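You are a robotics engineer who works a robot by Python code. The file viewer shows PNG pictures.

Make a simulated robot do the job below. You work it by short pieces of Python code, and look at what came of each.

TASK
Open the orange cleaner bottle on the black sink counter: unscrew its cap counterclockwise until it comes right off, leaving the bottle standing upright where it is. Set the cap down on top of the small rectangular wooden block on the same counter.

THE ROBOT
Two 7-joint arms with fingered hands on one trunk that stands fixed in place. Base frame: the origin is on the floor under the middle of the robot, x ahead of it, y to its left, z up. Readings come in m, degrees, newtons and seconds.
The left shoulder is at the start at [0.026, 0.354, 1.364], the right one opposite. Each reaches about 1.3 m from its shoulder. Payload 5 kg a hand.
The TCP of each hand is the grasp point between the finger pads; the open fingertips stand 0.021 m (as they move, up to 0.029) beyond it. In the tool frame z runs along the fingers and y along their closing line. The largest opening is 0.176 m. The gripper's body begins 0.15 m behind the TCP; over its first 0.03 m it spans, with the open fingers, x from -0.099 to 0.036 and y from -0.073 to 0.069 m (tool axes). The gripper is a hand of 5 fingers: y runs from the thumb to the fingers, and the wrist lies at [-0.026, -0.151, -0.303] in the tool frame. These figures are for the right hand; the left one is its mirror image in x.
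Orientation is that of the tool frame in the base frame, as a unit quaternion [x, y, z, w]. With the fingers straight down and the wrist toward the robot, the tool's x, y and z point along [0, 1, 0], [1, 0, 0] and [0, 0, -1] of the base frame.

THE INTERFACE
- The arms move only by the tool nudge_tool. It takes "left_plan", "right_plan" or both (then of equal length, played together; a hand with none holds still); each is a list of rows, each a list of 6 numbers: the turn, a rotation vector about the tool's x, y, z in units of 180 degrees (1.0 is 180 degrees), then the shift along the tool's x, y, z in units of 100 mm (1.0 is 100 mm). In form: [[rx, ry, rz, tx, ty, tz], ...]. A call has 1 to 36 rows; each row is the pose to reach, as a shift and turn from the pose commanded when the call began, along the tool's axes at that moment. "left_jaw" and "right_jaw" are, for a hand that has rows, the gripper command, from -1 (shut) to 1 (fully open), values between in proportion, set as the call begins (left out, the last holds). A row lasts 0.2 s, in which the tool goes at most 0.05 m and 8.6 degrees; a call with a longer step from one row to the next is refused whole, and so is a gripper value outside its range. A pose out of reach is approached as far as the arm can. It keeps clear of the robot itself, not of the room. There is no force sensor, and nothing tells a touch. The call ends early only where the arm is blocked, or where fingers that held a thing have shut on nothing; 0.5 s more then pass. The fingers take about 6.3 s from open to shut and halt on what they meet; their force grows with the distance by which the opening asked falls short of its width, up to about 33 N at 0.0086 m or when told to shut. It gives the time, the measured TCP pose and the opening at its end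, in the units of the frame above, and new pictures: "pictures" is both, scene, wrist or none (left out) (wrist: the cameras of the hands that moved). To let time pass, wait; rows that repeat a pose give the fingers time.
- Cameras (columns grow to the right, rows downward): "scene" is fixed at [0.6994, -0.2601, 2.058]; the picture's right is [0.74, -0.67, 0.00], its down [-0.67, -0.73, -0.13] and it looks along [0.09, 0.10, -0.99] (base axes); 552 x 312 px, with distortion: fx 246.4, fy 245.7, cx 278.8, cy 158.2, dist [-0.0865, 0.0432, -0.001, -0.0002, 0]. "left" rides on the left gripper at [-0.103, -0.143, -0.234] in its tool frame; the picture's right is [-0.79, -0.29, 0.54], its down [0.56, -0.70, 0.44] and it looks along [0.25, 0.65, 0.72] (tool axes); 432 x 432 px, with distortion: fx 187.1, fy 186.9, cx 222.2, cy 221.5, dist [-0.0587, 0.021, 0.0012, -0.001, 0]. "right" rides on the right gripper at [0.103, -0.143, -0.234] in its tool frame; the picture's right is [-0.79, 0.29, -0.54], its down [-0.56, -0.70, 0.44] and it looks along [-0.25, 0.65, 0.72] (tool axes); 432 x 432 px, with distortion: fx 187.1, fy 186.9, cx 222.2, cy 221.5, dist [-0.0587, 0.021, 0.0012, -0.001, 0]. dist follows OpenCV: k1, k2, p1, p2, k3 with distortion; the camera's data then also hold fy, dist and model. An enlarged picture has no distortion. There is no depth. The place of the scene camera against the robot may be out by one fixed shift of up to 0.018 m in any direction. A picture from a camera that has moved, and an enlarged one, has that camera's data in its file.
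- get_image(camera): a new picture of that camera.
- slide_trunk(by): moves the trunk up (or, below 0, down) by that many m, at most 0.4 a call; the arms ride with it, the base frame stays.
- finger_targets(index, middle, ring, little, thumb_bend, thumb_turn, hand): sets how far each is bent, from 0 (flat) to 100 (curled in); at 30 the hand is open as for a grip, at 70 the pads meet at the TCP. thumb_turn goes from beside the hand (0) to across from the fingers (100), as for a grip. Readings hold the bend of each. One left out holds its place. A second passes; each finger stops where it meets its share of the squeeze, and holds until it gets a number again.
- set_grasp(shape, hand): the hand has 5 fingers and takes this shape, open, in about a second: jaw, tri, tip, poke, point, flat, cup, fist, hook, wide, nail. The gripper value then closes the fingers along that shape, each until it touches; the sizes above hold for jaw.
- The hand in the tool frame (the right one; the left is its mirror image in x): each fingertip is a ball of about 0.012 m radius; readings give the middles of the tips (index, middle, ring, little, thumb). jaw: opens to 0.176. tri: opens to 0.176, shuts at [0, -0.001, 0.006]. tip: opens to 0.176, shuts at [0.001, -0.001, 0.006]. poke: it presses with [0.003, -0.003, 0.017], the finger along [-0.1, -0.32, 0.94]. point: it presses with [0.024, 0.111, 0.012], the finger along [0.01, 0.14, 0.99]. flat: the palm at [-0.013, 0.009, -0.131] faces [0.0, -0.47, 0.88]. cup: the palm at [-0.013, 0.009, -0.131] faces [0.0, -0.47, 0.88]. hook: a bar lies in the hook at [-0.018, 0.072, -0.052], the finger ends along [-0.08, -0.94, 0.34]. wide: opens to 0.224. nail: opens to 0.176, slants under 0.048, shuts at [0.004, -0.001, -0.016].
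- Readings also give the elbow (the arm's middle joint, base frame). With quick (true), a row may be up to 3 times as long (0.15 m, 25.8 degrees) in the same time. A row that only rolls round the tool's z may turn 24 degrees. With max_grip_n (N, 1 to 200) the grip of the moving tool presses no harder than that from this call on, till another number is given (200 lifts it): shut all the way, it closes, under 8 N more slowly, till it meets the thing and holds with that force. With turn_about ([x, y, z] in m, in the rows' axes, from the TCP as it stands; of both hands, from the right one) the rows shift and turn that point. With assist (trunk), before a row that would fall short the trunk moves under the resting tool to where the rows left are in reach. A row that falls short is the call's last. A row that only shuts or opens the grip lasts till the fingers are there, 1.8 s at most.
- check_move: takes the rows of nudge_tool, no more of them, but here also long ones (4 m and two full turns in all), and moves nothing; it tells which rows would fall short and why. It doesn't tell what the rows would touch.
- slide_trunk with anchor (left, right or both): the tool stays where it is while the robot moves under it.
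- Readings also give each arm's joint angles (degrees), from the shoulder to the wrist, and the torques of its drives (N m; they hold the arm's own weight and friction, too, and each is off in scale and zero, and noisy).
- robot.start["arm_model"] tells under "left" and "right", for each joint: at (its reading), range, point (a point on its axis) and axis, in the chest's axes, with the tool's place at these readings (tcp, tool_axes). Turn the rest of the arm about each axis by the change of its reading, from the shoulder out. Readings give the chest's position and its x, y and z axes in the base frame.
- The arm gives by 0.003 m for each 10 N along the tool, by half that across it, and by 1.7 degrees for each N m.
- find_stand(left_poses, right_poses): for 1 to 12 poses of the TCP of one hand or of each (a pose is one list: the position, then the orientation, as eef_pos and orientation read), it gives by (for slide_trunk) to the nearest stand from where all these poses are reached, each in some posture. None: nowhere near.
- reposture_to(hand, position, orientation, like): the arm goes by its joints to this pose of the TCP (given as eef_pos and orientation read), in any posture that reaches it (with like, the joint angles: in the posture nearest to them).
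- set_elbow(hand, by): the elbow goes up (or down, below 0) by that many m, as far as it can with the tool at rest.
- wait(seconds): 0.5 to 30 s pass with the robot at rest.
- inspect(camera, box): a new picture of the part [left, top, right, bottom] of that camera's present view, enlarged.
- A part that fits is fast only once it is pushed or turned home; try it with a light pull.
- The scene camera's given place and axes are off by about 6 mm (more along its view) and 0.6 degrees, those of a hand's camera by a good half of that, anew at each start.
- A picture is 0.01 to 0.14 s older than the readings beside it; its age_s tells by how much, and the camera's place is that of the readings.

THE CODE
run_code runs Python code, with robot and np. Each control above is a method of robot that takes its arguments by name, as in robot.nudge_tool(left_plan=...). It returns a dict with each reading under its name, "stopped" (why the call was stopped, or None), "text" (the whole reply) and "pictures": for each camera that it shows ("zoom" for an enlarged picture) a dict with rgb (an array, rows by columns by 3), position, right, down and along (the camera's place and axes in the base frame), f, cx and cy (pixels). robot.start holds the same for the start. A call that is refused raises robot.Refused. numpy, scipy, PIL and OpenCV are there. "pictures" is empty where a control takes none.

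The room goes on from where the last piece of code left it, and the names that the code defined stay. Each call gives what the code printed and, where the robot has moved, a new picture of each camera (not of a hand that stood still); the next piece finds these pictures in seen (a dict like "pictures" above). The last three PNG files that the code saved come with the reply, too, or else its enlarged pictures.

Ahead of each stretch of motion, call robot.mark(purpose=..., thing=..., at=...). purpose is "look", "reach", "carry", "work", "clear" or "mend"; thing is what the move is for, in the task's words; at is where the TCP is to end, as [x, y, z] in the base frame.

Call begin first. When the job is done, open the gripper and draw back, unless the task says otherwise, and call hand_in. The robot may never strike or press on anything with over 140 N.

Request:
begin()

```text
The code runs in /workdir/runs/start0.
time_s: 0.0
left_eef_pos: [0.9085, 0.1219, 1.3547]
left_orientation: [0.707, 0.707, 0.001, -0.001]
left_finger_gap: 0.1757
left_shape: jaw
left_bend: [30.0, 30.0, 30.0, 30.0, 30.0, 97.0]
left_fingertips: [[-0.0111, 0.0994, 0.0056], [0.0186, 0.1002, 0.006], [0.048, 0.1003, 0.0006], [0.0756, 0.0973, -0.0322], [0.0005, -0.1019, 0.0036]]
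left_joint angles: [90.5, 12.9, -48.7, 76.9, 44.6, -105.2, 43.4]
left_joint torques: [68.01, 4.22, 32.3, 6.77, -5.29, 5.84, 0.68]
left_elbow: [0.5187, 0.4373, 1.3808]
right_eef_pos: [0.6311, -0.461, 1.4191]
right_orientation: [0.708, 0.707, -0.001, 0.0]
right_finger_gap: 0.1755
right_shape: jaw
right_bend: [30.0, 30.0, 30.0, 30.0, 30.0, 97.0]
right_fingertips: [[0.0105, 0.1, 0.0058], [-0.0182, 0.0998, 0.0073], [-0.0476, 0.1013, 0.0], [-0.0748, 0.0979, -0.032], [0.0002, -0.101, 0.0045]]
right_joint angles: [88.5, 56.3, -34.7, 115.1, 77.5, -116.1, 45.2]
right_joint torques: [41.33, 4.17, 22.33, -7.77, -4.06, 3.73, 0.34]
right_elbow: [0.3193, -0.7581, 1.3785]
trunk travel left (down, up): [-0.522, 0.279]
chest position: [0.0262, -0.0005, 1.3621]
chest axes: [[0.9993, 0.0004, -0.0383], [-0.0004, 1.0, 0.0], [0.0383, 0.0, 0.9993]]
at 0 s; pictures: scene, right, left
```

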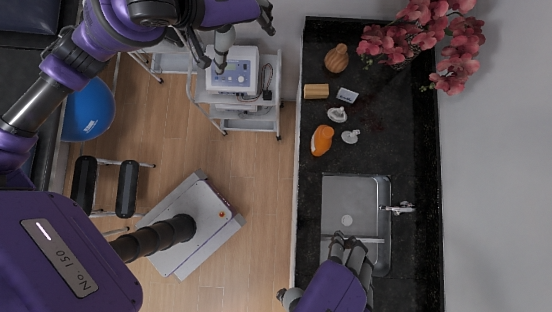

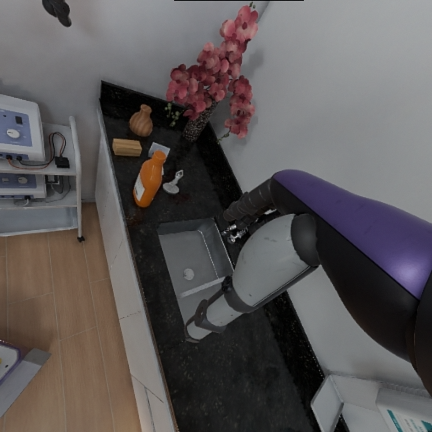

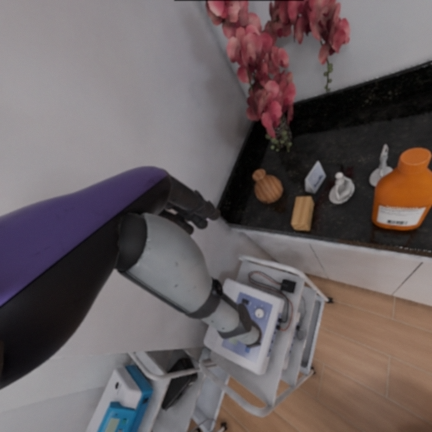

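```python
import json
from PIL import Image
S=robot.start
print(S.keys())
for k,p in S['pictures'].items():
    print(k,{a:(b if a!='rgb' else b.shape) for a,b in p.items()})
print(S['arm_model'])
z1=robot.inspect(camera='scene',box=[290,60,390,170])
z2=robot.inspect(camera='right',box=[100,120,200,220])
z3=robot.inspect(camera='left',box=[280,115,432,267])
for z in (z1,z2,z3):
    p=z['pictures']['zoom'];print({a:(b if a!='rgb' else b.shape) for a,b in p.items()})
```

```text
dict_keys(['stopped', 'text', 'time_s', 'left_eef_pos', 'left_orientation', 'left_finger_gap', 'left_shape', 'left_bend', 'left_fingertips', 'left_joint angles', 'left_joint torques', 'left_elbow', 'right_eef_pos', 'right_orientation', 'right_finger_gap', 'right_shape', 'right_bend', 'right_fingertips', 'right_joint angles', 'right_joint torques', 'right_elbow', 'trunk travel left (down, up)', 'chest position', 'chest axes', 'pictures', 'arm_model'])
scene {'position': array([ 0.6994, -0.2601,  2.058 ]), 'right': array([ 0.7384, -0.6743,  0.    ]), 'down': array([-0.6685, -0.7321, -0.1311]), 'along': array([ 0.0884,  0.0968, -0.9914]), 'f': 246.4, 'cx': 278.8, 'cy': 158.2, 'fy': 245.7, 'dist': array([-0.0865,  0.0432, -0.001 , -0.0002,  0.    ]), 'model': 'radial', 'age_s': 0.08, 'rgb': (312, 552, 3)}
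right {'position': array([ 0.4862, -0.3567,  1.6522]), 'right': array([ 0.2878, -0.7895,  0.5422]), 'down': array([-0.7028, -0.5587, -0.4403]), 'along': array([ 0.6506, -0.2543, -0.7156]), 'f': 187.1, 'cx': 222.2, 'cy': 221.5, 'fy': 186.9, 'dist': array([-0.0587,  0.021 ,  0.0012, -0.001 ,  0.    ]), 'model': 'radial', 'age_s': 0.025, 'rgb': (432, 432, 3)}
left {'position': array([0.7653, 0.0173, 1.5888]), 'right': array([-0.2847, -0.7907, -0.542 ]), 'down': array([-0.7033,  0.5564, -0.4424]), 'along': array([ 0.6514,  0.2553, -0.7145]), 'f': 187.1, 'cx': 222.2, 'cy': 221.5, 'fy': 186.9, 'dist': array([-0.0587,  0.021 ,  0.0012, -0.001 ,  0.    ]), 'model': 'radial', 'age_s': 0.019, 'rgb': (432, 432, 3)}
{'left': {'at': [90.52, 12.93, -48.75, 76.92, 44.63, -105.21, 43.38], 'range': [[-66.0, 170.0], [-23.0, 147.0], [-147.0, 147.0], [2.0, 144.0], [-164.0, 164.0], [-115.0, 115.0], [-172.0, 172.0]], 'point': [[0.0001, 0.2684, 0.0], [0.0001, 0.3542, 0.0], [0.146, 0.3877, 0.0034], [0.4921, 0.4389, 0.0359], [0.5802, 0.3552, 0.1272], [0.6959, 0.1475, 0.3312], [0.7312, 0.1476, 0.2891]], 'axis': [[0.0, -1.0, 0.0], [-0.0236, 0.0, 0.9997], [-0.9744, -0.2237, -0.023], [0.1652, -0.6427, -0.7481], [-0.3692, 0.6631, -0.6512], [-0.5249, -0.727, -0.4427], [-0.6432, -0.0019, 0.7657]], 'slides': [False, False, False, False, False, False, False], 'tcp': [0.8624, 0.1218, 0.0369], 'tool_axes': [[-0.0014, 1.0, 0.0013], [0.9986, 0.0013, 0.0529], [0.0529, 0.0014, -0.9986]]}, 'right': {'at': [88.49, 56.33, -34.72, 115.07, 77.45, -116.09, 45.17], 'range': [[-66.0, 170.0], [-23.0, 147.0], [-147.0, 147.0], [2.0, 144.0], [-164.0, 164.0], [-115.0, 115.0], [-172.0, 172.0]], 'point': [[0.0001, -0.2683, 0.0], [0.0001, -0.3541, 0.0], [0.0831, -0.4787, -0.001], [0.2946, -0.758, 0.0267], [0.3505, -0.6866, 0.1487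], [0.4142, -0.4864, 0.3812], [0.4495, -0.4866, 0.3391]], 'axis': [[0.0, -1.0, 0.0], [-0.0118, 0.0, -0.9999], [0.5543, -0.8323, -0.0065], [-0.6773, -0.4556, 0.5776], [0.2032, 0.6387, 0.7421], [0.543, -0.7042, 0.4574], [0.6424, -0.0024, -0.7663]], 'slides': [False, False, False, False, False, False, False], 'tcp': [0.5805, -0.4611, 0.0867], 'tool_axes': [[0.0008, 1.0, -0.0025], [0.9987, -0.0006, 0.0519], [0.0519, -0.0025, -0.9986]]}}
{'position': array([ 0.6994, -0.2601,  2.058 ]), 'right': array([ 0.7384, -0.6743,  0.    ]), 'down': array([-0.6685, -0.7321, -0.1311]), 'along': array([ 0.0884,  0.0968, -0.9914]), 'f': 685.1, 'cx': 101.5, 'cy': 280.8, 'age_s': 0.08, 'rgb': (315, 552, 3)}
{'position': array([ 0.4862, -0.3567,  1.6522]), 'right': array([ 0.2878, -0.7895,  0.5422]), 'down': array([-0.7028, -0.5587, -0.4403]), 'along': array([ 0.6506, -0.2543, -0.7156]), 'f': 776.8, 'cx': 523.9, 'cy': 437.5, 'age_s': 0.025, 'rgb': (432, 432, 3)}
{'position': array([0.7653, 0.0173, 1.5888]), 'right': array([-0.2847, -0.7907, -0.542 ]), 'down': array([-0.7033,  0.5564, -0.4424]), 'along': array([ 0.6514,  0.2553, -0.7145]), 'f': 500.9, 'cx': -156.3, 'cy': 302.2, 'age_s': 0.019, 'rgb': (432, 432, 3)}
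at 0 s; pictures: 002_zoom.png, 003_zoom.png, 004_zoom.png
```

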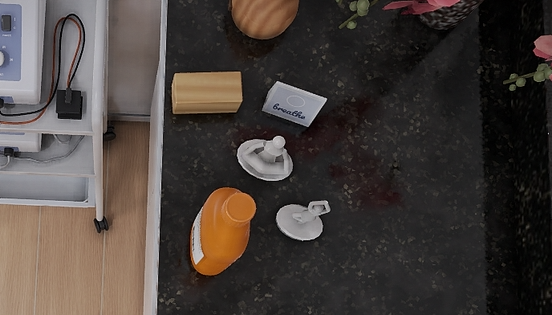

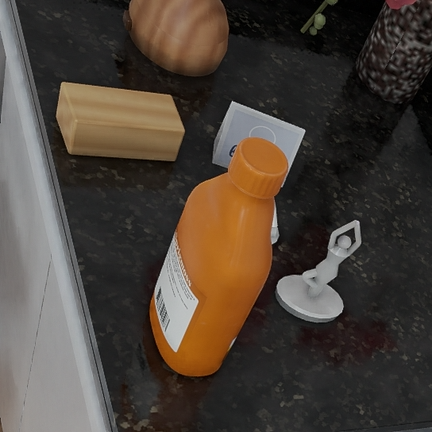

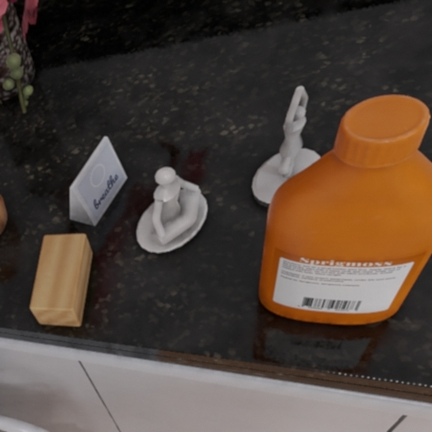

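```python
import cv2
from scipy.spatial.transform import Rotation as Rot
np.set_printoptions(precision=4,suppress=True,linewidth=160)
def ray(p,u,v):
    if 'dist' in p:
        K=np.array([[p['f'],0,p['cx']],[0,p['fy'],p['cy']],[0,0,1]])
        x,y=cv2.undistortPoints(np.array([[[u,v]]],float),K,np.array(p['dist']))[0,0]
    else:
        x=(u-p['cx'])/p['f'];y=(v-p['cy'])/p['f']
    d=np.array(p['along'])+x*np.array(p['right'])+y*np.array(p['down'])
    return np.array(p['position']),d/np.linalg.norm(d)
def tri(*obs):
    A=np.zeros((3,3));b=np.zeros(3);rs=[ray(*o) for o in obs]
    for o,d in rs:
        M=np.eye(3)-np.outer(d,d);A+=M;b+=M@o
    X=np.linalg.solve(A,b)
    return X,[round(float(np.linalg.norm(np.cross(X-o,d))),4) for o,d in rs]
def onz(p,u,v,z):
    o,d=ray(p,u,v);return o+d*(z-o[2])/d[2]
def proj(p,X):
    X=np.atleast_2d(X)-np.array(p['position'])
    c=np.stack([X@np.array(p['right']),X@np.array(p['down']),X@np.array(p['along'])],1)
    if 'dist' in p:
        K=np.array([[p['f'],0,p['cx']],[0,p['fy'],p['cy']],[0,0,1]])
        return cv2.projectPoints(c,np.zeros(3),np.zeros(3),K,np.array(p['dist']))[0][:,0]
    return np.stack([p['cx']+p['f']*c[:,0]/c[:,2],p['cy']+p['f']*c[:,1]/c[:,2]],1)
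def zoom(cam,box): return robot.inspect(camera=cam,box=box)['pictures']['zoom']
def save(p,name,s=2,pts=None):
    im=cv2.resize(np.ascontiguousarray(p['rgb']),None,fx=s,fy=s,interpolation=cv2.INTER_CUBIC)
    if pts is not None:
        for u,v in proj(p,pts):
            if abs(u)<5000 and abs(v)<5000: cv2.circle(im,(int((u+.5)*s),int((v+.5)*s)),1,(0,255,0),-1)
    Image.fromarray(im).save(name)
Z1,Z2,Z3=[z['pictures']['zoom'] for z in (z1,z2,z3)]
B1=zoom('scene',[296,118,352,162]);B2=zoom('right',[115,143,187,215]);B3=zoom('left',[340,140,432,236])
for i,p in enumerate((B1,B2,B3)):
    save(p,f'b{i}.png');print(p['f'],p['cx'],p['cy'],p['rgb'].shape)
print(tri((Z1,240,206),(Z2,263,156),(Z3,386,117)))
```

```text
1740.7 -46.1 287.0 (315, 552, 3)
1083.1 635.8 468.7 (432, 432, 3)
803.8 -515.1 368.1 (432, 432, 3)
(array([ 0.957 , -0.2318,  1.2292]), [0.0082, 0.0053, 0.0053])
at 0 s; pictures: b0.png, b1.png, b2.png
```

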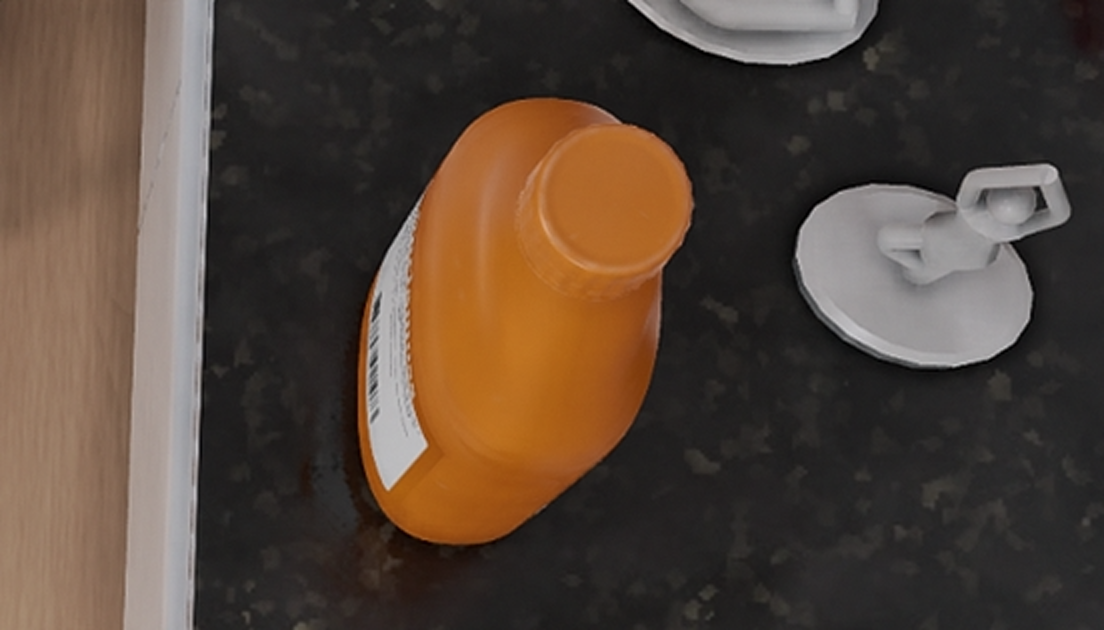

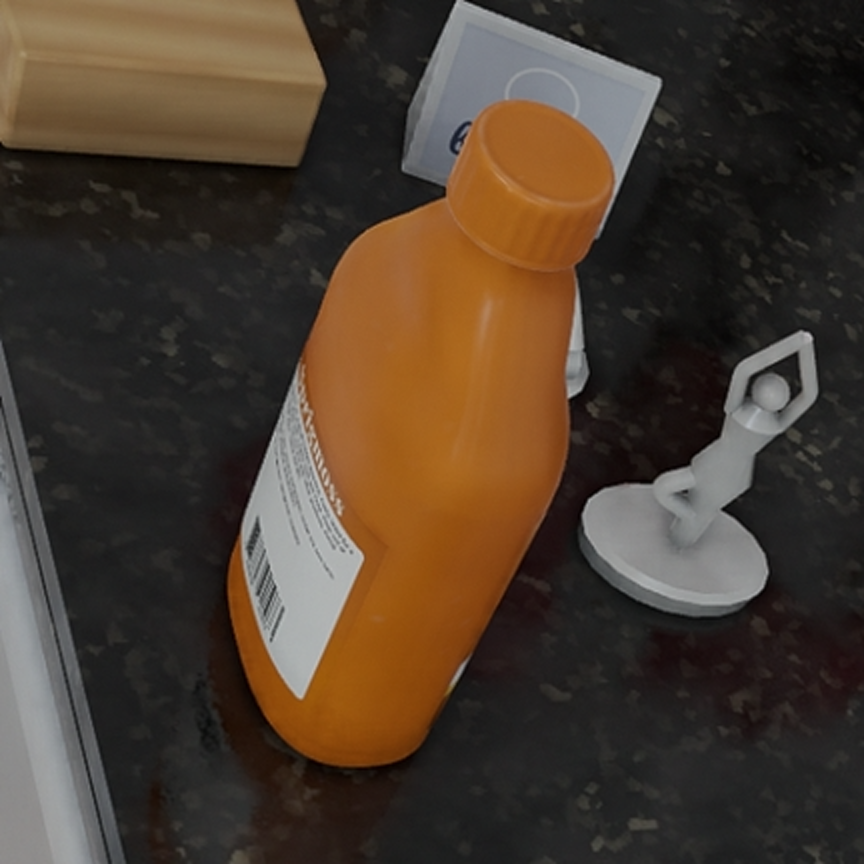

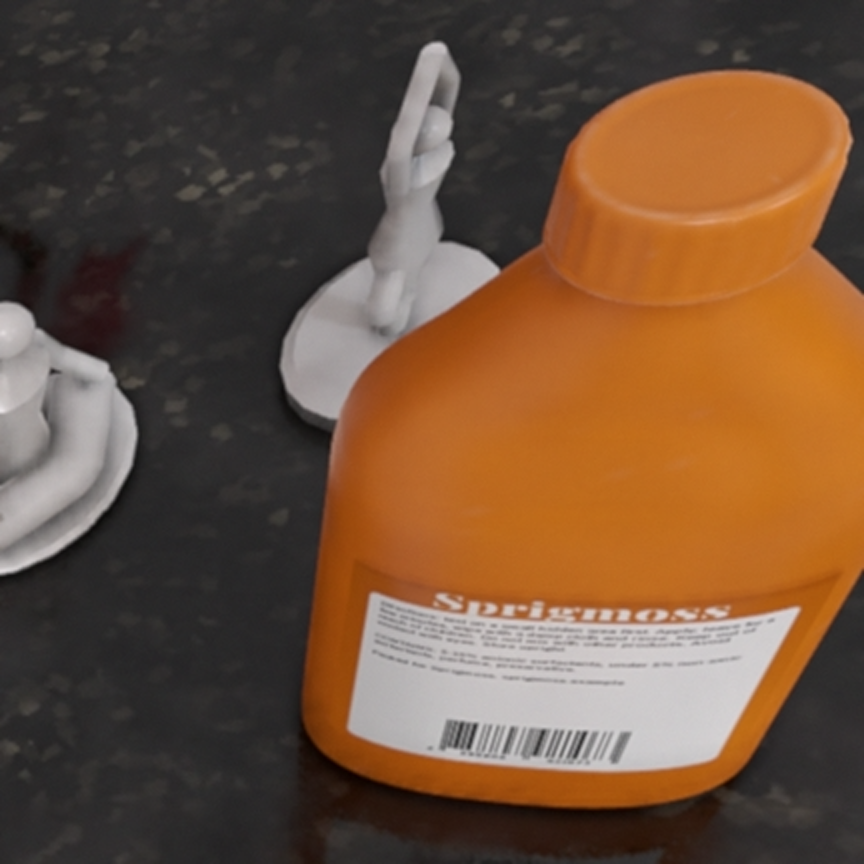

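```python
C1=zoom('scene',[298,75,364,125]);C2=zoom('right',[106,115,178,187]);C3=zoom('left',[282,155,362,235])
for i,p in enumerate((C1,C2,C3)):
    save(p,f'c{i}.png');print(p['f'],p['cx'],p['cy'],p['rgb'].shape)
```

```text
1503.9 -47.6 518.0 (315, 552, 3)
1068.4 685.4 630.1 (432, 432, 3)
954.4 -307.3 356.9 (432, 432, 3)
at 0 s; pictures: c0.png, c1.png, c2.png
```

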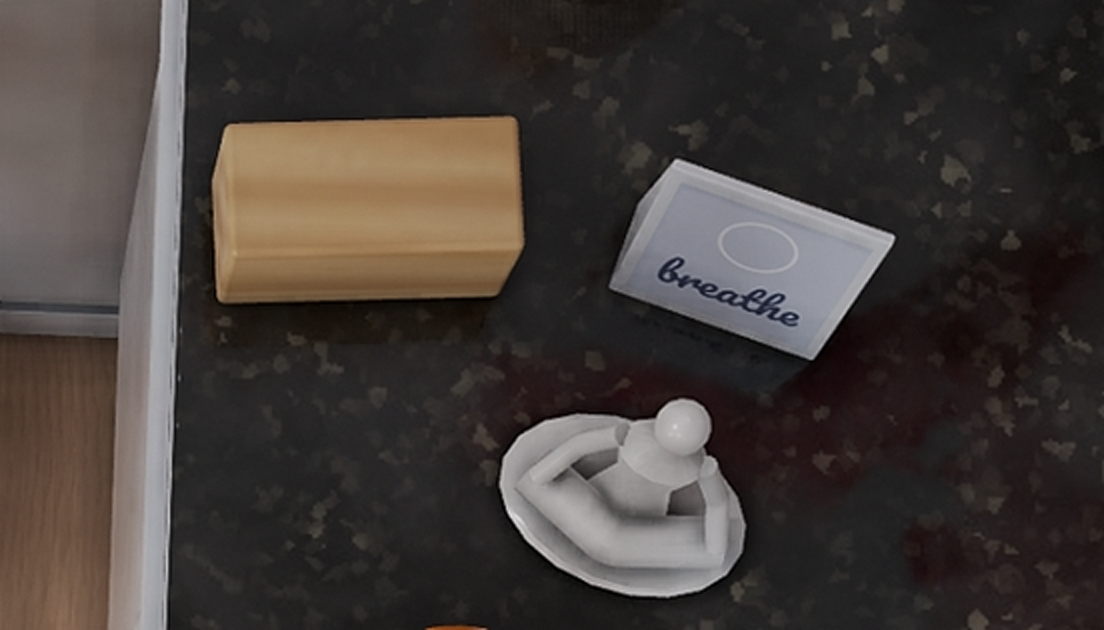

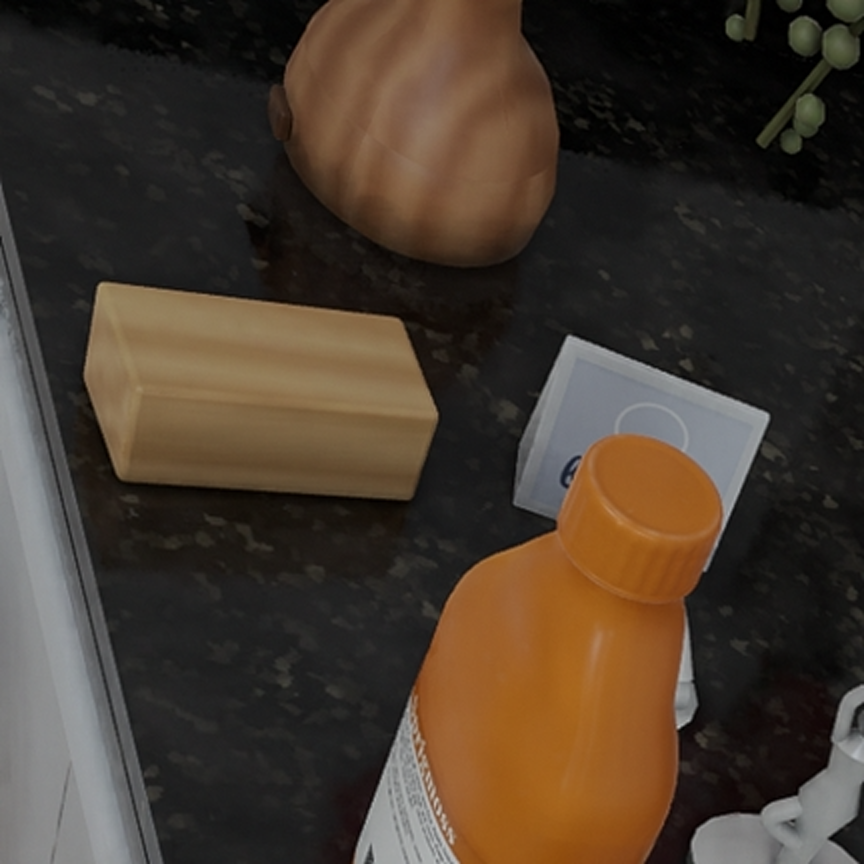

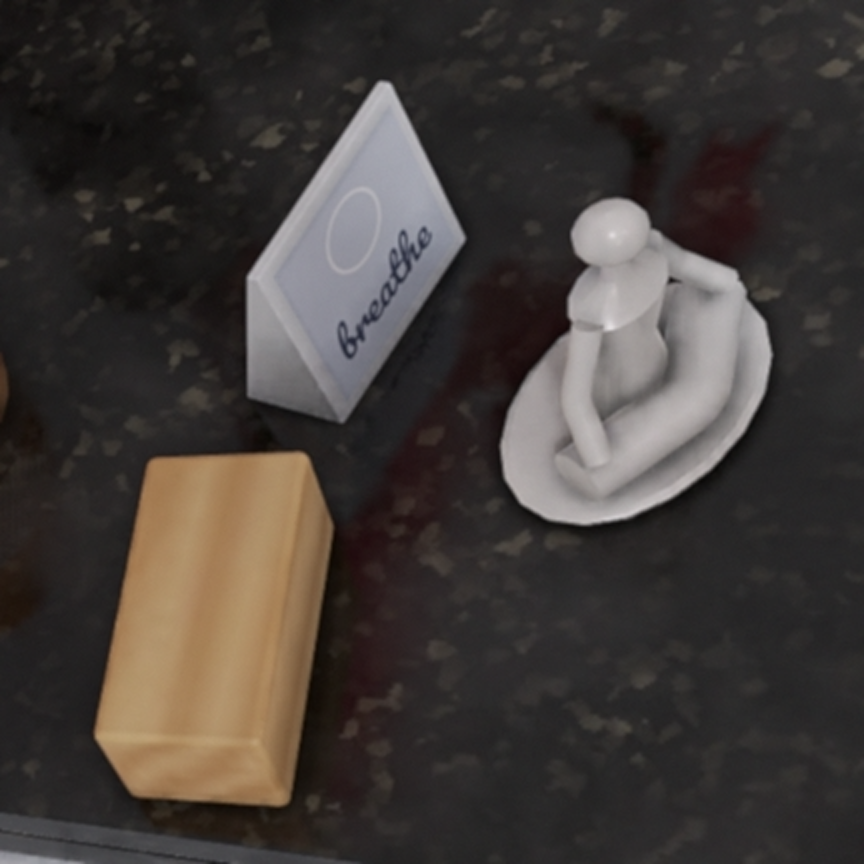

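```python
from scipy.optimize import least_squares
def h(p,u,v): return (p,u/2-.25,v/2-.25)
pts={
'blkTA':[('s',C1,226,124),('r',C2,99,282),('l',C3,95,735)],
'blkTB':[('s',C1,517,116),('r',C2,402,317),('l',C3,149,457)],
'blkTC':[('s',C1,523,247),('r',C2,437,415),('l',C3,306,452)],
'blkTD':[('s',C1,233,254),('r',C2,139,390),('l',C3,262,741)],
'blkBD':[('s',C1,218,303),('r',C2,121,482),('l',C3,288,807)],
'blkBC':[('s',C1,497,296),('r',C2,413,500),('l',C3,334,525)],
'sgTL':[('s',C1,676,160),('r',C2,569,336),('l',C3,252,277)],
'sgTR':[('s',C1,895,236),('r',C2,769,413),('l',C3,385,81)],
'sgBL':[('s',C1,610,287),('r',C2,514,504),('l',C3,342,423)],
'sgBR':[('s',C1,814,360),('l',C3,466,240)],
'head1':[('s',C1,683,427),('l',C3,611,232)],
'cap':[('s',B1,615,198),('r',B2,545,154),('l',B3,712,146)],
'f2top':[('s',B1,1052,169),('r',B2,806,335),('l',B3,434,46)],
'f2head':[('s',B1,1011,204),('r',B2,770,391),('l',B3,428,127)],
'labBR':[('s',B1,389,490),('r',B2,301,699),('l',B3,716,757)],
'labTR':[('s',B1,427,446),('r',B2,364,556),('l',B3,801,606)],
}
def corr(p,x):
    q=dict(p);R=Rot.from_rotvec(x[3:]).as_matrix()
    q['position']=np.array(p['position'])+x[:3]
    for k in('right','down','along'):q[k]=R@np.array(p[k])
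    return q
names=list(pts)
X0=np.array([tri(*[h(*o[1:]) for o in pts[n]])[0] for n in names])
def res(x):
    c={'s':x[:6],'r':x[6:12],'l':x[12:18]};X=x[18:].reshape(-1,3);r=[]
    for n,P in zip(names,X):
        for k,p,u,v in pts[n]:
            r+=list((proj(corr(p,c[k]),P)[0]-np.array(h(p,u,v)[1:]))/1.0)
    r+=list(x[:3]/.010)+list(x[3:6]/np.radians(.4))
    for i in(6,12): r+=list(x[i:i+3]/.0025)+list(x[i+3:i+6]/np.radians(.25))
    return np.array(r)
sol=least_squares(res,np.r_[np.zeros(18),X0.ravel()],x_scale=.01)
print(sol.cost,sol.x[:18].reshape(3,6))
PX=dict(zip(names,sol.x[18:].reshape(-1,3)))
for n,a in zip(names,X0):print(n,a,PX[n])
cc={'s':sol.x[:6],'r':sol.x[6:12],'l':sol.x[12:18]}
print(np.round(sol.fun,1))
```

```text
10.400230110591089 [[-0.0047 -0.0084 -0.0174  0.0033 -0.0017  0.0021]
 [-0.0012  0.0006  0.0032 -0.0004 -0.0045  0.0007]
 [ 0.0015 -0.0001 -0.0021  0.0013  0.0033  0.0005]]
blkTA [1.0997 0.0031 1.0172] [ 1.0898 -0.0015  1.0292]
blkTB [ 1.1788 -0.0657  1.0187] [ 1.1678 -0.0686  1.0299]
blkTC [ 1.1446 -0.1026  1.0206] [ 1.1352 -0.1047  1.0305]
blkTD [ 1.0661 -0.0354  1.0198] [ 1.0578 -0.039   1.0303]
blkBD [ 1.0664 -0.0343  0.9721] [ 1.0584 -0.0377  0.9828]
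blkBC [ 1.1443 -0.103   0.9747] [ 1.1352 -0.1051  0.985 ]
sgTL [ 1.193  -0.1211  1.0509] [ 1.1823 -0.1229  1.0606]
sgTR [ 1.2281 -0.1922  1.0529] [ 1.2176 -0.1927  1.0618]
sgBL [ 1.1786 -0.1283  0.9727] [ 1.1689 -0.1299  0.9831]
sgBR [ 1.2075 -0.1983  0.9899] [ 1.205  -0.2004  0.9821]
head1 [ 1.1142 -0.1906  1.0829] [ 1.1125 -0.1933  1.0741]
cap [ 0.9571 -0.2323  1.2284] [ 0.9531 -0.233   1.2314]
f2top [ 1.0874 -0.3028  1.1164] [ 1.0812 -0.3021  1.1217]
f2head [ 1.0848 -0.3027  1.0859] [ 1.079  -0.3021  1.0911]
labBR [ 0.9134 -0.2418  1.0108] [ 0.9107 -0.2423  1.0148]
labTR [ 0.9128 -0.242   1.0942] [ 0.9102 -0.2426  1.0972]
[ 0.2 -0.1  0.2 -0.2  0.1  0.4  0.2 -0.3 -0.2  0.   0.3  0.  -0.5 -0.6  0.5  0.2  0.2  0.1  0.1  0.8  0.1 -0.3 -0.5  0.   0.1 -0.1 -0.7  0.3  0.1 -0.6  0.3
 -0.1 -0.5  0.1  0.1 -0.2 -0.   0.1  0.1 -0.1 -0.1  0.1 -0.4  0.4  0.4  0.1 -0.5 -0.2 -0.2 -0.2  0.   0.2  0.  -0.2 -0.1  0.2 -0.1 -0.1  0.2 -0.6  0.4  0.3
 -0.2  0.6 -0.3  0.1 -0.4 -0.5  0.1  0.7  0.7 -0.9 -0.1  0.7 -0.1 -0.6  0.6  0.   0.4  0.5 -0.3  0.2  0.1  0.  -0.2 -0.3  0.6 -0.7 -0.6  0.3  0.3  0.1 -0.5
 -0.8 -1.7  0.5 -0.2  0.3 -0.5  0.3  1.3 -0.1 -1.   0.2  0.6 -0.  -0.8  0.3  0.8  0.1]
at 0 s; pictures: none, as the robot has not moved
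```

```python
cB1,cB2,cB3=corr(B1,cc['s']),corr(B2,cc['r']),corr(B3,cc['l'])
cS=corr(S['pictures']['scene'],cc['s'])
for uv in [(305,20),(297,150),(293,290),(320,175),(390,175),(438,100),(444,300)]:print(uv,onz(cS,*uv,.983))
cap=PX['cap'].copy()
def ring(c,z,a,b=None,ang=0,n=2,N=48):
    b=b or a;t=np.linspace(0,2*np.pi,N,endpoint=False)
    x=a*np.sign(np.cos(t))*abs(np.cos(t))**(2/n);y=b*np.sign(np.sin(t))*abs(np.sin(t))**(2/n)
    ca,sa=np.cos(np.radians(ang)),np.sin(np.radians(ang))
    return np.stack([c[0]+ca*x-sa*y,c[1]+sa*x+ca*y,np.full(N,z)],1)
M=np.vstack([ring(cap,cap[2]-.001,.0195),ring(cap,cap[2]-.024,.020),ring(cap,.99,.054,.032,50,2.6),ring(cap,1.15,.054,.032,50,2.6)])
for i,p in enumerate((cB1,cB2,cB3)): save(p,f'b{i}.png',pts=M)
```

```text
(305, 20) [1.3364 0.2512 0.983 ]
(297, 150) [ 0.8735 -0.1881  0.983 ]
(293, 290) [ 0.4634 -0.6085  0.983 ]
(320, 175) [ 0.8725 -0.335   0.983 ]
(390, 175) [ 1.0995 -0.543   0.983 ]
(438, 100) [ 1.5186 -0.456   0.983 ]
(444, 300) [ 0.8975 -1.0715  0.983 ]
at 0 s; pictures: b0.png, b1.png, b2.png
```

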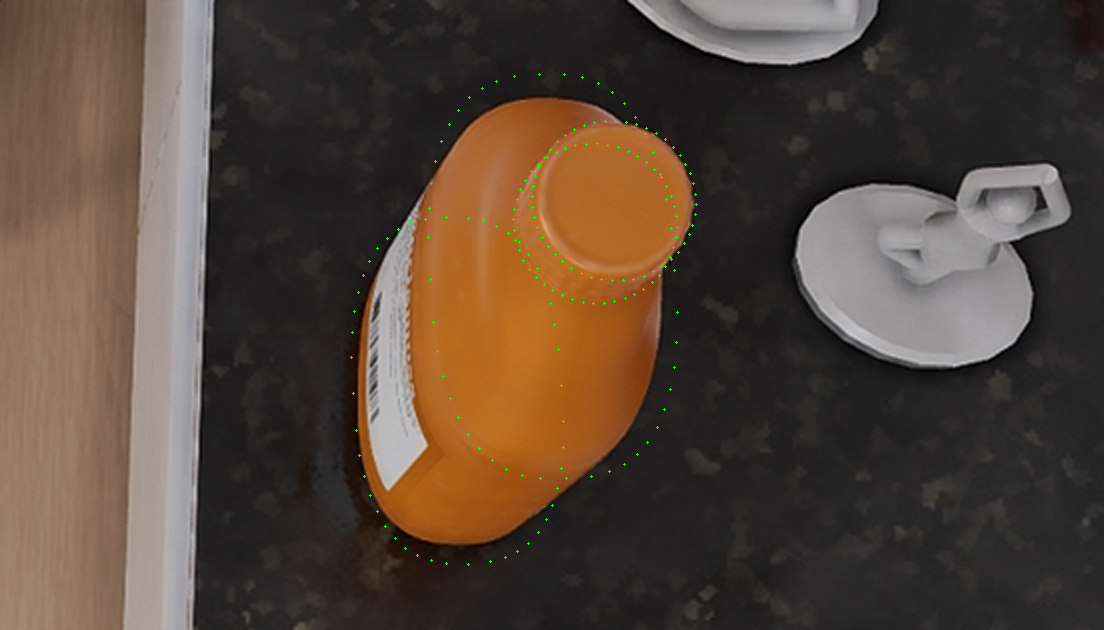

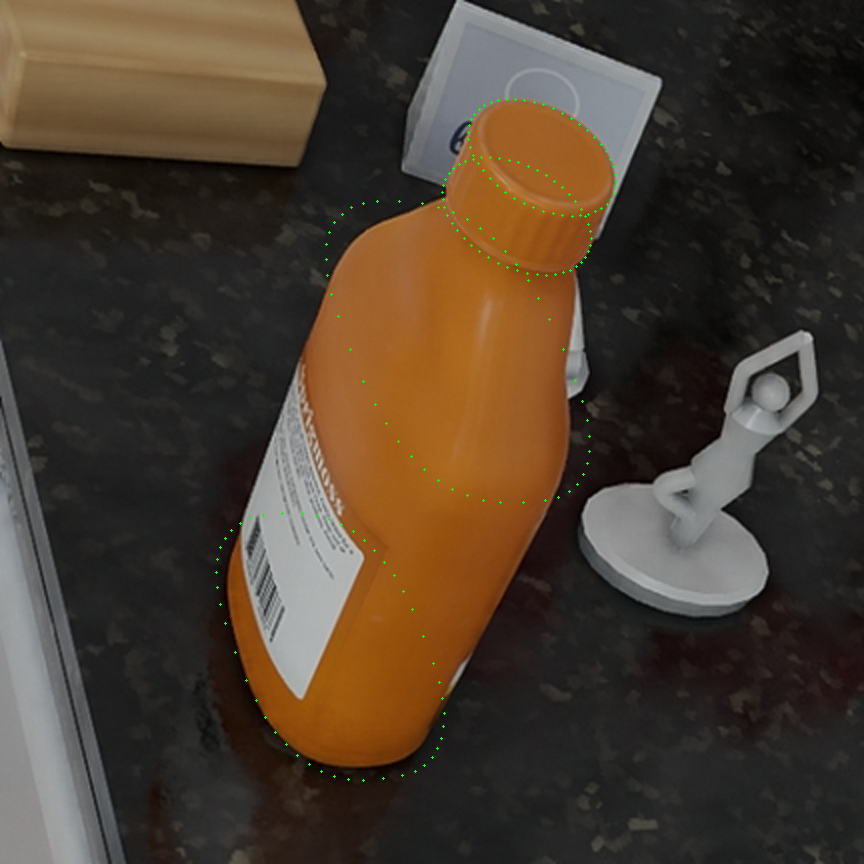

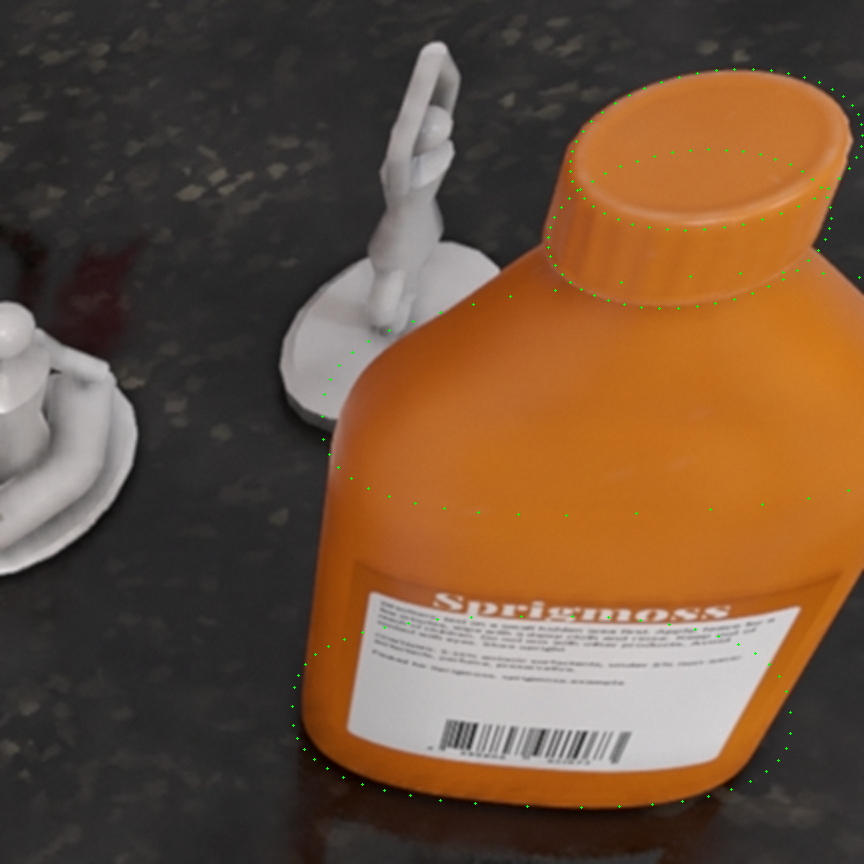

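```python
def Rdown(yaw,tilt=0,roll=0):
    # tool y at azimuth yaw, z down; tilt>0 leans wrist back (thumb side)
    R0=np.array([[0,1,0],[1,0,0],[0,0,-1.]]).T
    return Rot.from_euler('z',yaw,degrees=True).as_matrix()@R0@Rot.from_euler('x',-tilt,degrees=True).as_matrix()@Rot.from_euler('y',roll,degrees=True).as_matrix()
def pose(p,R): return [float(a) for a in list(p)+list(Rot.from_matrix(R).as_quat())]
print(Rdown(0,10)@np.array([-.026,-.151,-.303]))
blk=np.mean([PX[k] for k in('blkTA','blkTB','blkTC','blkTD')],0);print(blk)
def fs(**k):
    try:
        r=robot.find_stand(**k);return r['text']
    except Exception as e:return repr(e)
capT=np.array([.953,-.233,1.225]);blkT=blk+[0,0,.018]
for t in (0,5,10):
    print('R blk',t,fs(right_poses=[pose(blkT,Rdown(6,t))]))
    print('L blk',t,fs(left_poses=[pose(blkT,Rdown(-11,t))]))
for y in(-120,-90,-60,0,60,90,120):
    print('R cap',y,fs(right_poses=[pose(capT,Rdown(y))]))
    print('L cap',y,fs(left_poses=[pose(capT,Rdown(y))]))
```

```text
[-0.2013 -0.026   0.2722]
[ 1.1127 -0.0534  1.03  ]
R blk 0 by: None
L blk 0 by: None
R blk 5 by: None
L blk 5 by: None
R blk 10 by: None
L blk 10 by: None
R cap -120 by: None
L cap -120 by: None
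R cap -90 by: None
L cap -90 by: None
R cap -60 by: 0.1
L cap -60 by: None
R cap 0 by: 0.1
L cap 0 by: None
R cap 60 by: 0.1
L cap 60 by: None
R cap 90 by: None
L cap 90 by: None
R cap 120 by: None
L cap 120 by: None
at 0 s; pictures: scene
```

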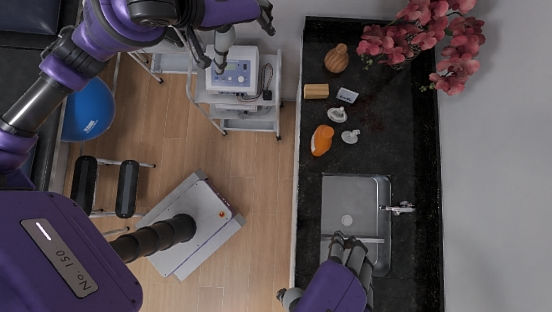

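```python
AM=S['arm_model']
chP=np.array(S['chest position']);chR=np.array(S['chest axes']).T
def fk(side,q,chP=chP,chR=chR,full=False):
    m=AM[side];R=np.eye(3);t=np.zeros(3);P=[]
    for i in range(7):
        a=np.array(m['axis'][i]);a=a/np.linalg.norm(a);p=np.array(m['point'][i])
        P.append(chP+chR@(R@p+t))
        Ri=Rot.from_rotvec(a*np.radians(q[i]-m['at'][i])).as_matrix()
        t=t+R@(p-Ri@p);R=R@Ri
    pos=chP+chR@(R@np.array(m['tcp'])+t);RR=chR@R@np.array(m['tool_axes']).T
    return (pos,RR,np.array(P)) if full else (pos,RR)
for s in('left','right'):
    print(fk(s,S[s+'_joint angles'],full=True),S[s+'_eef_pos'])
    print(fk(s,S[s+'_joint angles'],chR=chR.T)[0])
print(S['text'])
```

```text
(array([0.8895, 0.1214, 1.366 ]), array([[-0.002 ,  0.9999,  0.0147],
       [ 1.    ,  0.002 ,  0.0004],
       [ 0.0003,  0.0147, -0.9999]]), array([[0.0262, 0.2679, 1.3621],
       [0.0262, 0.3537, 1.3621],
       [0.1721, 0.3872, 1.3599],
       [0.5192, 0.4384, 1.379 ],
       [0.6108, 0.3548, 1.4669],
       [0.7343, 0.1472, 1.6664],
       [0.768 , 0.1473, 1.623 ]])) [0.9085, 0.1219, 1.3547]
[0.8867 0.1207 1.4321]
(array([ 0.6095, -0.4608,  1.4266]), array([[-0.0007,  1.    ,  0.0136],
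       [ 1.    ,  0.0008, -0.0022],
       [-0.0022,  0.0136, -0.9999]]), array([[ 0.0264, -0.2688,  1.3621],
       [ 0.0264, -0.3546,  1.3621],
       [ 0.1095, -0.4791,  1.3579],
       [ 0.3221, -0.7582,  1.3775],
       [ 0.3825, -0.6867,  1.4974],
       [ 0.4546, -0.4864,  1.7273],
       [ 0.4883, -0.4866,  1.6839]])) [0.6311, -0.461, 1.4191]
[ 0.6025 -0.4613  1.4711]
time_s: 0.0
left_eef_pos: [0.9085, 0.1219, 1.3547]
left_orientation: [0.707, 0.707, 0.001, -0.001]
left_finger_gap: 0.1757
left_shape: jaw
left_bend: [30.0, 30.0, 30.0, 30.0, 30.0, 97.0]
left_fingertips: [[-0.0111, 0.0994, 0.0056], [0.0186, 0.1002, 0.006], [0.048, 0.1003, 0.0006], [0.0756, 0.0973, -0.0322], [0.0005, -0.1019, 0.0036]]
left_joint angles: [90.5, 12.9, -48.7, 76.9, 44.6, -105.2, 43.4]
left_joint torques: [68.01, 4.22, 32.3, 6.77, -5.29, 5.84, 0.68]
left_elbow: [0.5187, 0.4373, 1.3808]
right_eef_pos: [0.6311, -0.461, 1.4191]
right_orientation: [0.708, 0.707, -0.001, 0.0]
right_finger_gap: 0.1755
right_shape: jaw
right_bend: [30.0, 30.0, 30.0, 30.0, 30.0, 97.0]
right_fingertips: [[0.0105, 0.1, 0.0058], [-0.0182, 0.0998, 0.0073], [-0.0476, 0.1013, 0.0], [-0.0748, 0.0979, -0.032], [0.0002, -0.101, 0.0045]]
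right_joint angles: [88.5, 56.3, -34.7, 115.1, 77.5, -116.1, 45.2]
right_joint torques: [41.33, 4.17, 22.33, -7.77, -4.06, 3.73, 0.34]
right_elbow: [0.3193, -0.7581, 1.3785]
trunk travel left (down, up): [-0.522, 0.279]
chest position: [0.0262, -0.0005, 1.3621]
chest axes: [[0.9993, 0.0004, -0.0383], [-0.0004, 1.0, 0.0], [0.0383, 0.0, 0.9993]]
at 0 s; pictures: none, as the robot has not moved
```

```python
r=robot.get_image(camera='scene');print(r['text'],r.keys())
def cur(r,side): return np.array(r[side+'_eef_pos']),Rot.from_quat(r[side+'_orientation']).as_matrix()
def chest_eff(r):
    out=[]
    for s in('left','right'):
        p,R=fk(s,r[s+'_joint angles'],np.zeros(3),np.eye(3));P,RR=cur(r,s)
        Rc=RR@R.T;out.append((P-Rc@p,Rot.from_matrix(Rc).as_rotvec()))
    return np.mean([o[0] for o in out],0),Rot.from_rotvec(np.mean([o[1] for o in out],0)).as_matrix()
eP,eR=chest_eff(S);print(eP,eR)
def row(p0,R0,p,R): return [float(a) for a in np.r_[Rot.from_matrix(R0.T@R).as_rotvec()/np.pi,R0.T@(np.array(p)-p0)*10]]
p0,R0=cur(S,'right')
for T,R in[(capT,Rdown(0)),(capT,Rdown(-60)),(blkT,Rdown(6,10)),(blkT,Rdown(6,15)),(blkT,Rdown(6,20))]:
    print(robot.check_move(right_plan=[row(p0,R0,T,R)])['text'])
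```

```text
taken dict_keys(['stopped', 'text', 'taken', 'pictures'])
[0.0465 0.0012 1.3635] [[ 0.9986  0.0017  0.0532]
 [-0.0016  1.     -0.0017]
 [-0.0532  0.0016  0.9986]]
every row is in reach
right fingertips at the last pose, as now bent (base frame): [[1.05, -0.222, 1.219], [1.05, -0.252, 1.218], [1.051, -0.281, 1.225], [1.048, -0.308, 1.258], [0.849, -0.233, 1.221]]
every row is in reach
right fingertips at the last pose, as now bent (base frame): [[1.01, -0.315, 1.219], [0.984, -0.33, 1.218], [0.959, -0.345, 1.225], [0.934, -0.356, 1.257], [0.9, -0.146, 1.221]]
every row is in reach
right fingertips at the last pose, as now bent (base frame): [[1.208, -0.033, 1.06], [1.211, -0.063, 1.059], [1.214, -0.091, 1.066], [1.208, -0.119, 1.097], [1.012, -0.065, 1.026]]
every row is in reach
right fingertips at the last pose, as now bent (base frame): [[1.206, -0.033, 1.068], [1.21, -0.063, 1.067], [1.212, -0.092, 1.074], [1.204, -0.119, 1.105], [1.014, -0.064, 1.018]]
every row is in reach
right fingertips at the last pose, as now bent (base frame): [[1.204, -0.033, 1.077], [1.208, -0.063, 1.076], [1.209, -0.092, 1.083], [1.198, -0.12, 1.112], [1.017, -0.064, 1.01]]
at 0 s; pictures: scene
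```

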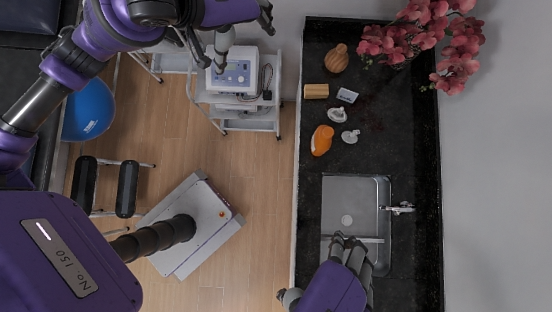

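```python
def chk(side,poses,r=None):
    p0,R0=cur(r or S,side)
    try:t=robot.check_move(**{side+'_plan':[row(p0,R0,p,R) for p,R in poses]})['text']
    except robot.Refused as e:return 'REF '+str(e)
    return ' | '.join(l for l in t.split('\n') if 'fingertips' not in l)
for t in(0,3,6,10):
    print('R blk',t,chk('right',[(blkT+[0,0,.2],Rdown(6,t+10)),(blkT,Rdown(6,t))]))
    print('L blk',t,chk('left',[(blkT,Rdown(-11,t))]))
for s in('right','left'):
    y0=0 if s=='right' else -20
    print(s,'cw',chk(s,[(capT,Rdown(y0-y)) for y in range(0,150,10)]))
    print(s,'ccw',chk(s,[(capT,Rdown(y0+y)) for y in range(0,150,10)]))
```

```text
R blk 0 right hand would fall short: row 2 (row 2: the arm is stretched; short by 0.029 m and 1.0 degrees; no clear posture reaches the last pose from here; it does with the tool turned by [23.0, -19.0, 0.0] degrees about the base axes; with assist the robot looks for a place from which the rows are in reach)
L blk 0 left hand would fall short: row 1 (row 1: the arm is stretched; short by 0.069 m and 2.0 degrees; no clear posture reaches the last pose from here; it does with the tool turned by [-6.0, -29.0, 0.0] degrees about the base axes; with assist the robot looks for a place from which the rows are in reach)
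R blk 3 every row is in reach
L blk 3 left hand would fall short: row 1 (row 1: the arm is stretched; short by 0.046 m and 1.0 degrees; no clear posture reaches the last pose from here; it does with the tool turned by [-6.0, -29.0, 0.0] degrees about the base axes; with assist the robot looks for a place from which the rows are in reach)
R blk 6 every row is in reach
L blk 6 left hand would fall short: row 1 (row 1: the arm is stretched; short by 0.023 m and 1.0 degrees; no clear posture reaches the last pose from here; it does with the tool turned by [-6.0, -29.0, 0.0] degrees about the base axes; with assist the robot looks for a place from which the rows are in reach)
R blk 10 every row is in reach
L blk 10 every row is in reach
right cw right hand would fall short: row 11, 12, 13, 14, 15 (row 11: joint 6 at its end (1 is at the shoulder); short by 0.001 m and 5.0 degrees; no clear posture reaches the last pose from here; with assist the robot looks for a place from which the rows are in reach)
right ccw right hand would fall short: row 11, 12, 13, 14, 15 (row 11: the arm is stretched; short by 0.002 m and 10.0 degrees; no clear posture reaches the last pose from here; with assist the robot looks for a place from which the rows are in reach)
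left cw left hand would fall short: row 4, 5, 6, 7, 8, 9, 10, 11, 12, 13, 14, 15 (row 4: joint 2 at its end (1 is at the shoulder); short by 0.001 m and 10.0 degrees; no clear posture reaches the last pose from here; with assist the robot looks for a place from which the rows are in reach)
left ccw left hand would fall short: row 3, 4, 5, 6, 7, 8, 9, 10, 11, 12, 13, 14, 15 (row 3: joint 2 at its end (1 is at the shoulder); short by 0.002 m and 10.0 degrees; no clear posture reaches the last pose from here; with assist the robot looks for a place from which the rows are in reach)
at 0 s; pictures: scene
```

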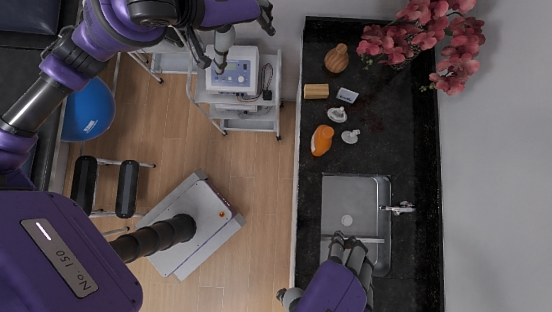

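```python
from scipy.spatial.transform import Slerp
def Rside(th):
    t=np.radians(th);z=np.array([np.cos(t),np.sin(t),0]);x=np.array([0,0,-1.]);return np.stack([x,np.cross(z,x),z],1)
RL=Rside(-40);Lg=np.array([.953,-.233,1.11])-RL[:,2]*.012;Lpre=Lg-RL[:,2]*.09+[0,0,.01]
def interp(p0,R0,p1,R1,n,ease=True):
    s=np.arange(1,n+1)/n
    if ease:s=.5*s+.5*(3*s**2-2*s**3)
    sl=Slerp([0,1],Rot.from_matrix([R0,R1]))
    return [(p0+(np.array(p1)-p0)*a,sl(min(a,1)).as_matrix()) for a in s]
pl,Rl=cur(S,'left')
print(chk('left',interp(pl,Rl,Lpre,RL,16)+[(Lg,RL)]))
print(chk('right',[(capT+[0,0,.07],Rdown(-80,5))]+[(capT,Rdown(y,5)) for y in range(-80,111,10)]))
print(chk('right',[(capT,Rdown(-y,5)) for y in range(60,121,10)]))
D1=zoom('scene',[310,0,490,105]);D2=zoom('right',[115,30,255,170]);D3=zoom('left',[200,50,360,210])
for i,p in enumerate((D1,D2,D3)): save(p,f'd{i}.png')
```

```text
every row is in reach
right hand would fall short: row 20, 21 (row 20: the arm is stretched; short by 0.001 m and 10.0 degrees; no clear posture reaches the last pose from here; it does with the tool turned by [10.0, -28.0, -3.0] degrees about the base axes; with assist the robot looks for a place from which the rows are in reach)
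right hand would fall short: row 5, 6, 7 (row 5: the arm is stretched; short by 0.001 m and 8.0 degrees; no clear posture reaches the last pose from here; it does with the tool turned by [8.0, -29.0, 2.0] degrees about the base axes; with assist the robot looks for a place from which the rows are in reach)
at 0 s; pictures: scene, d0.png, d1.png, d2.png
```

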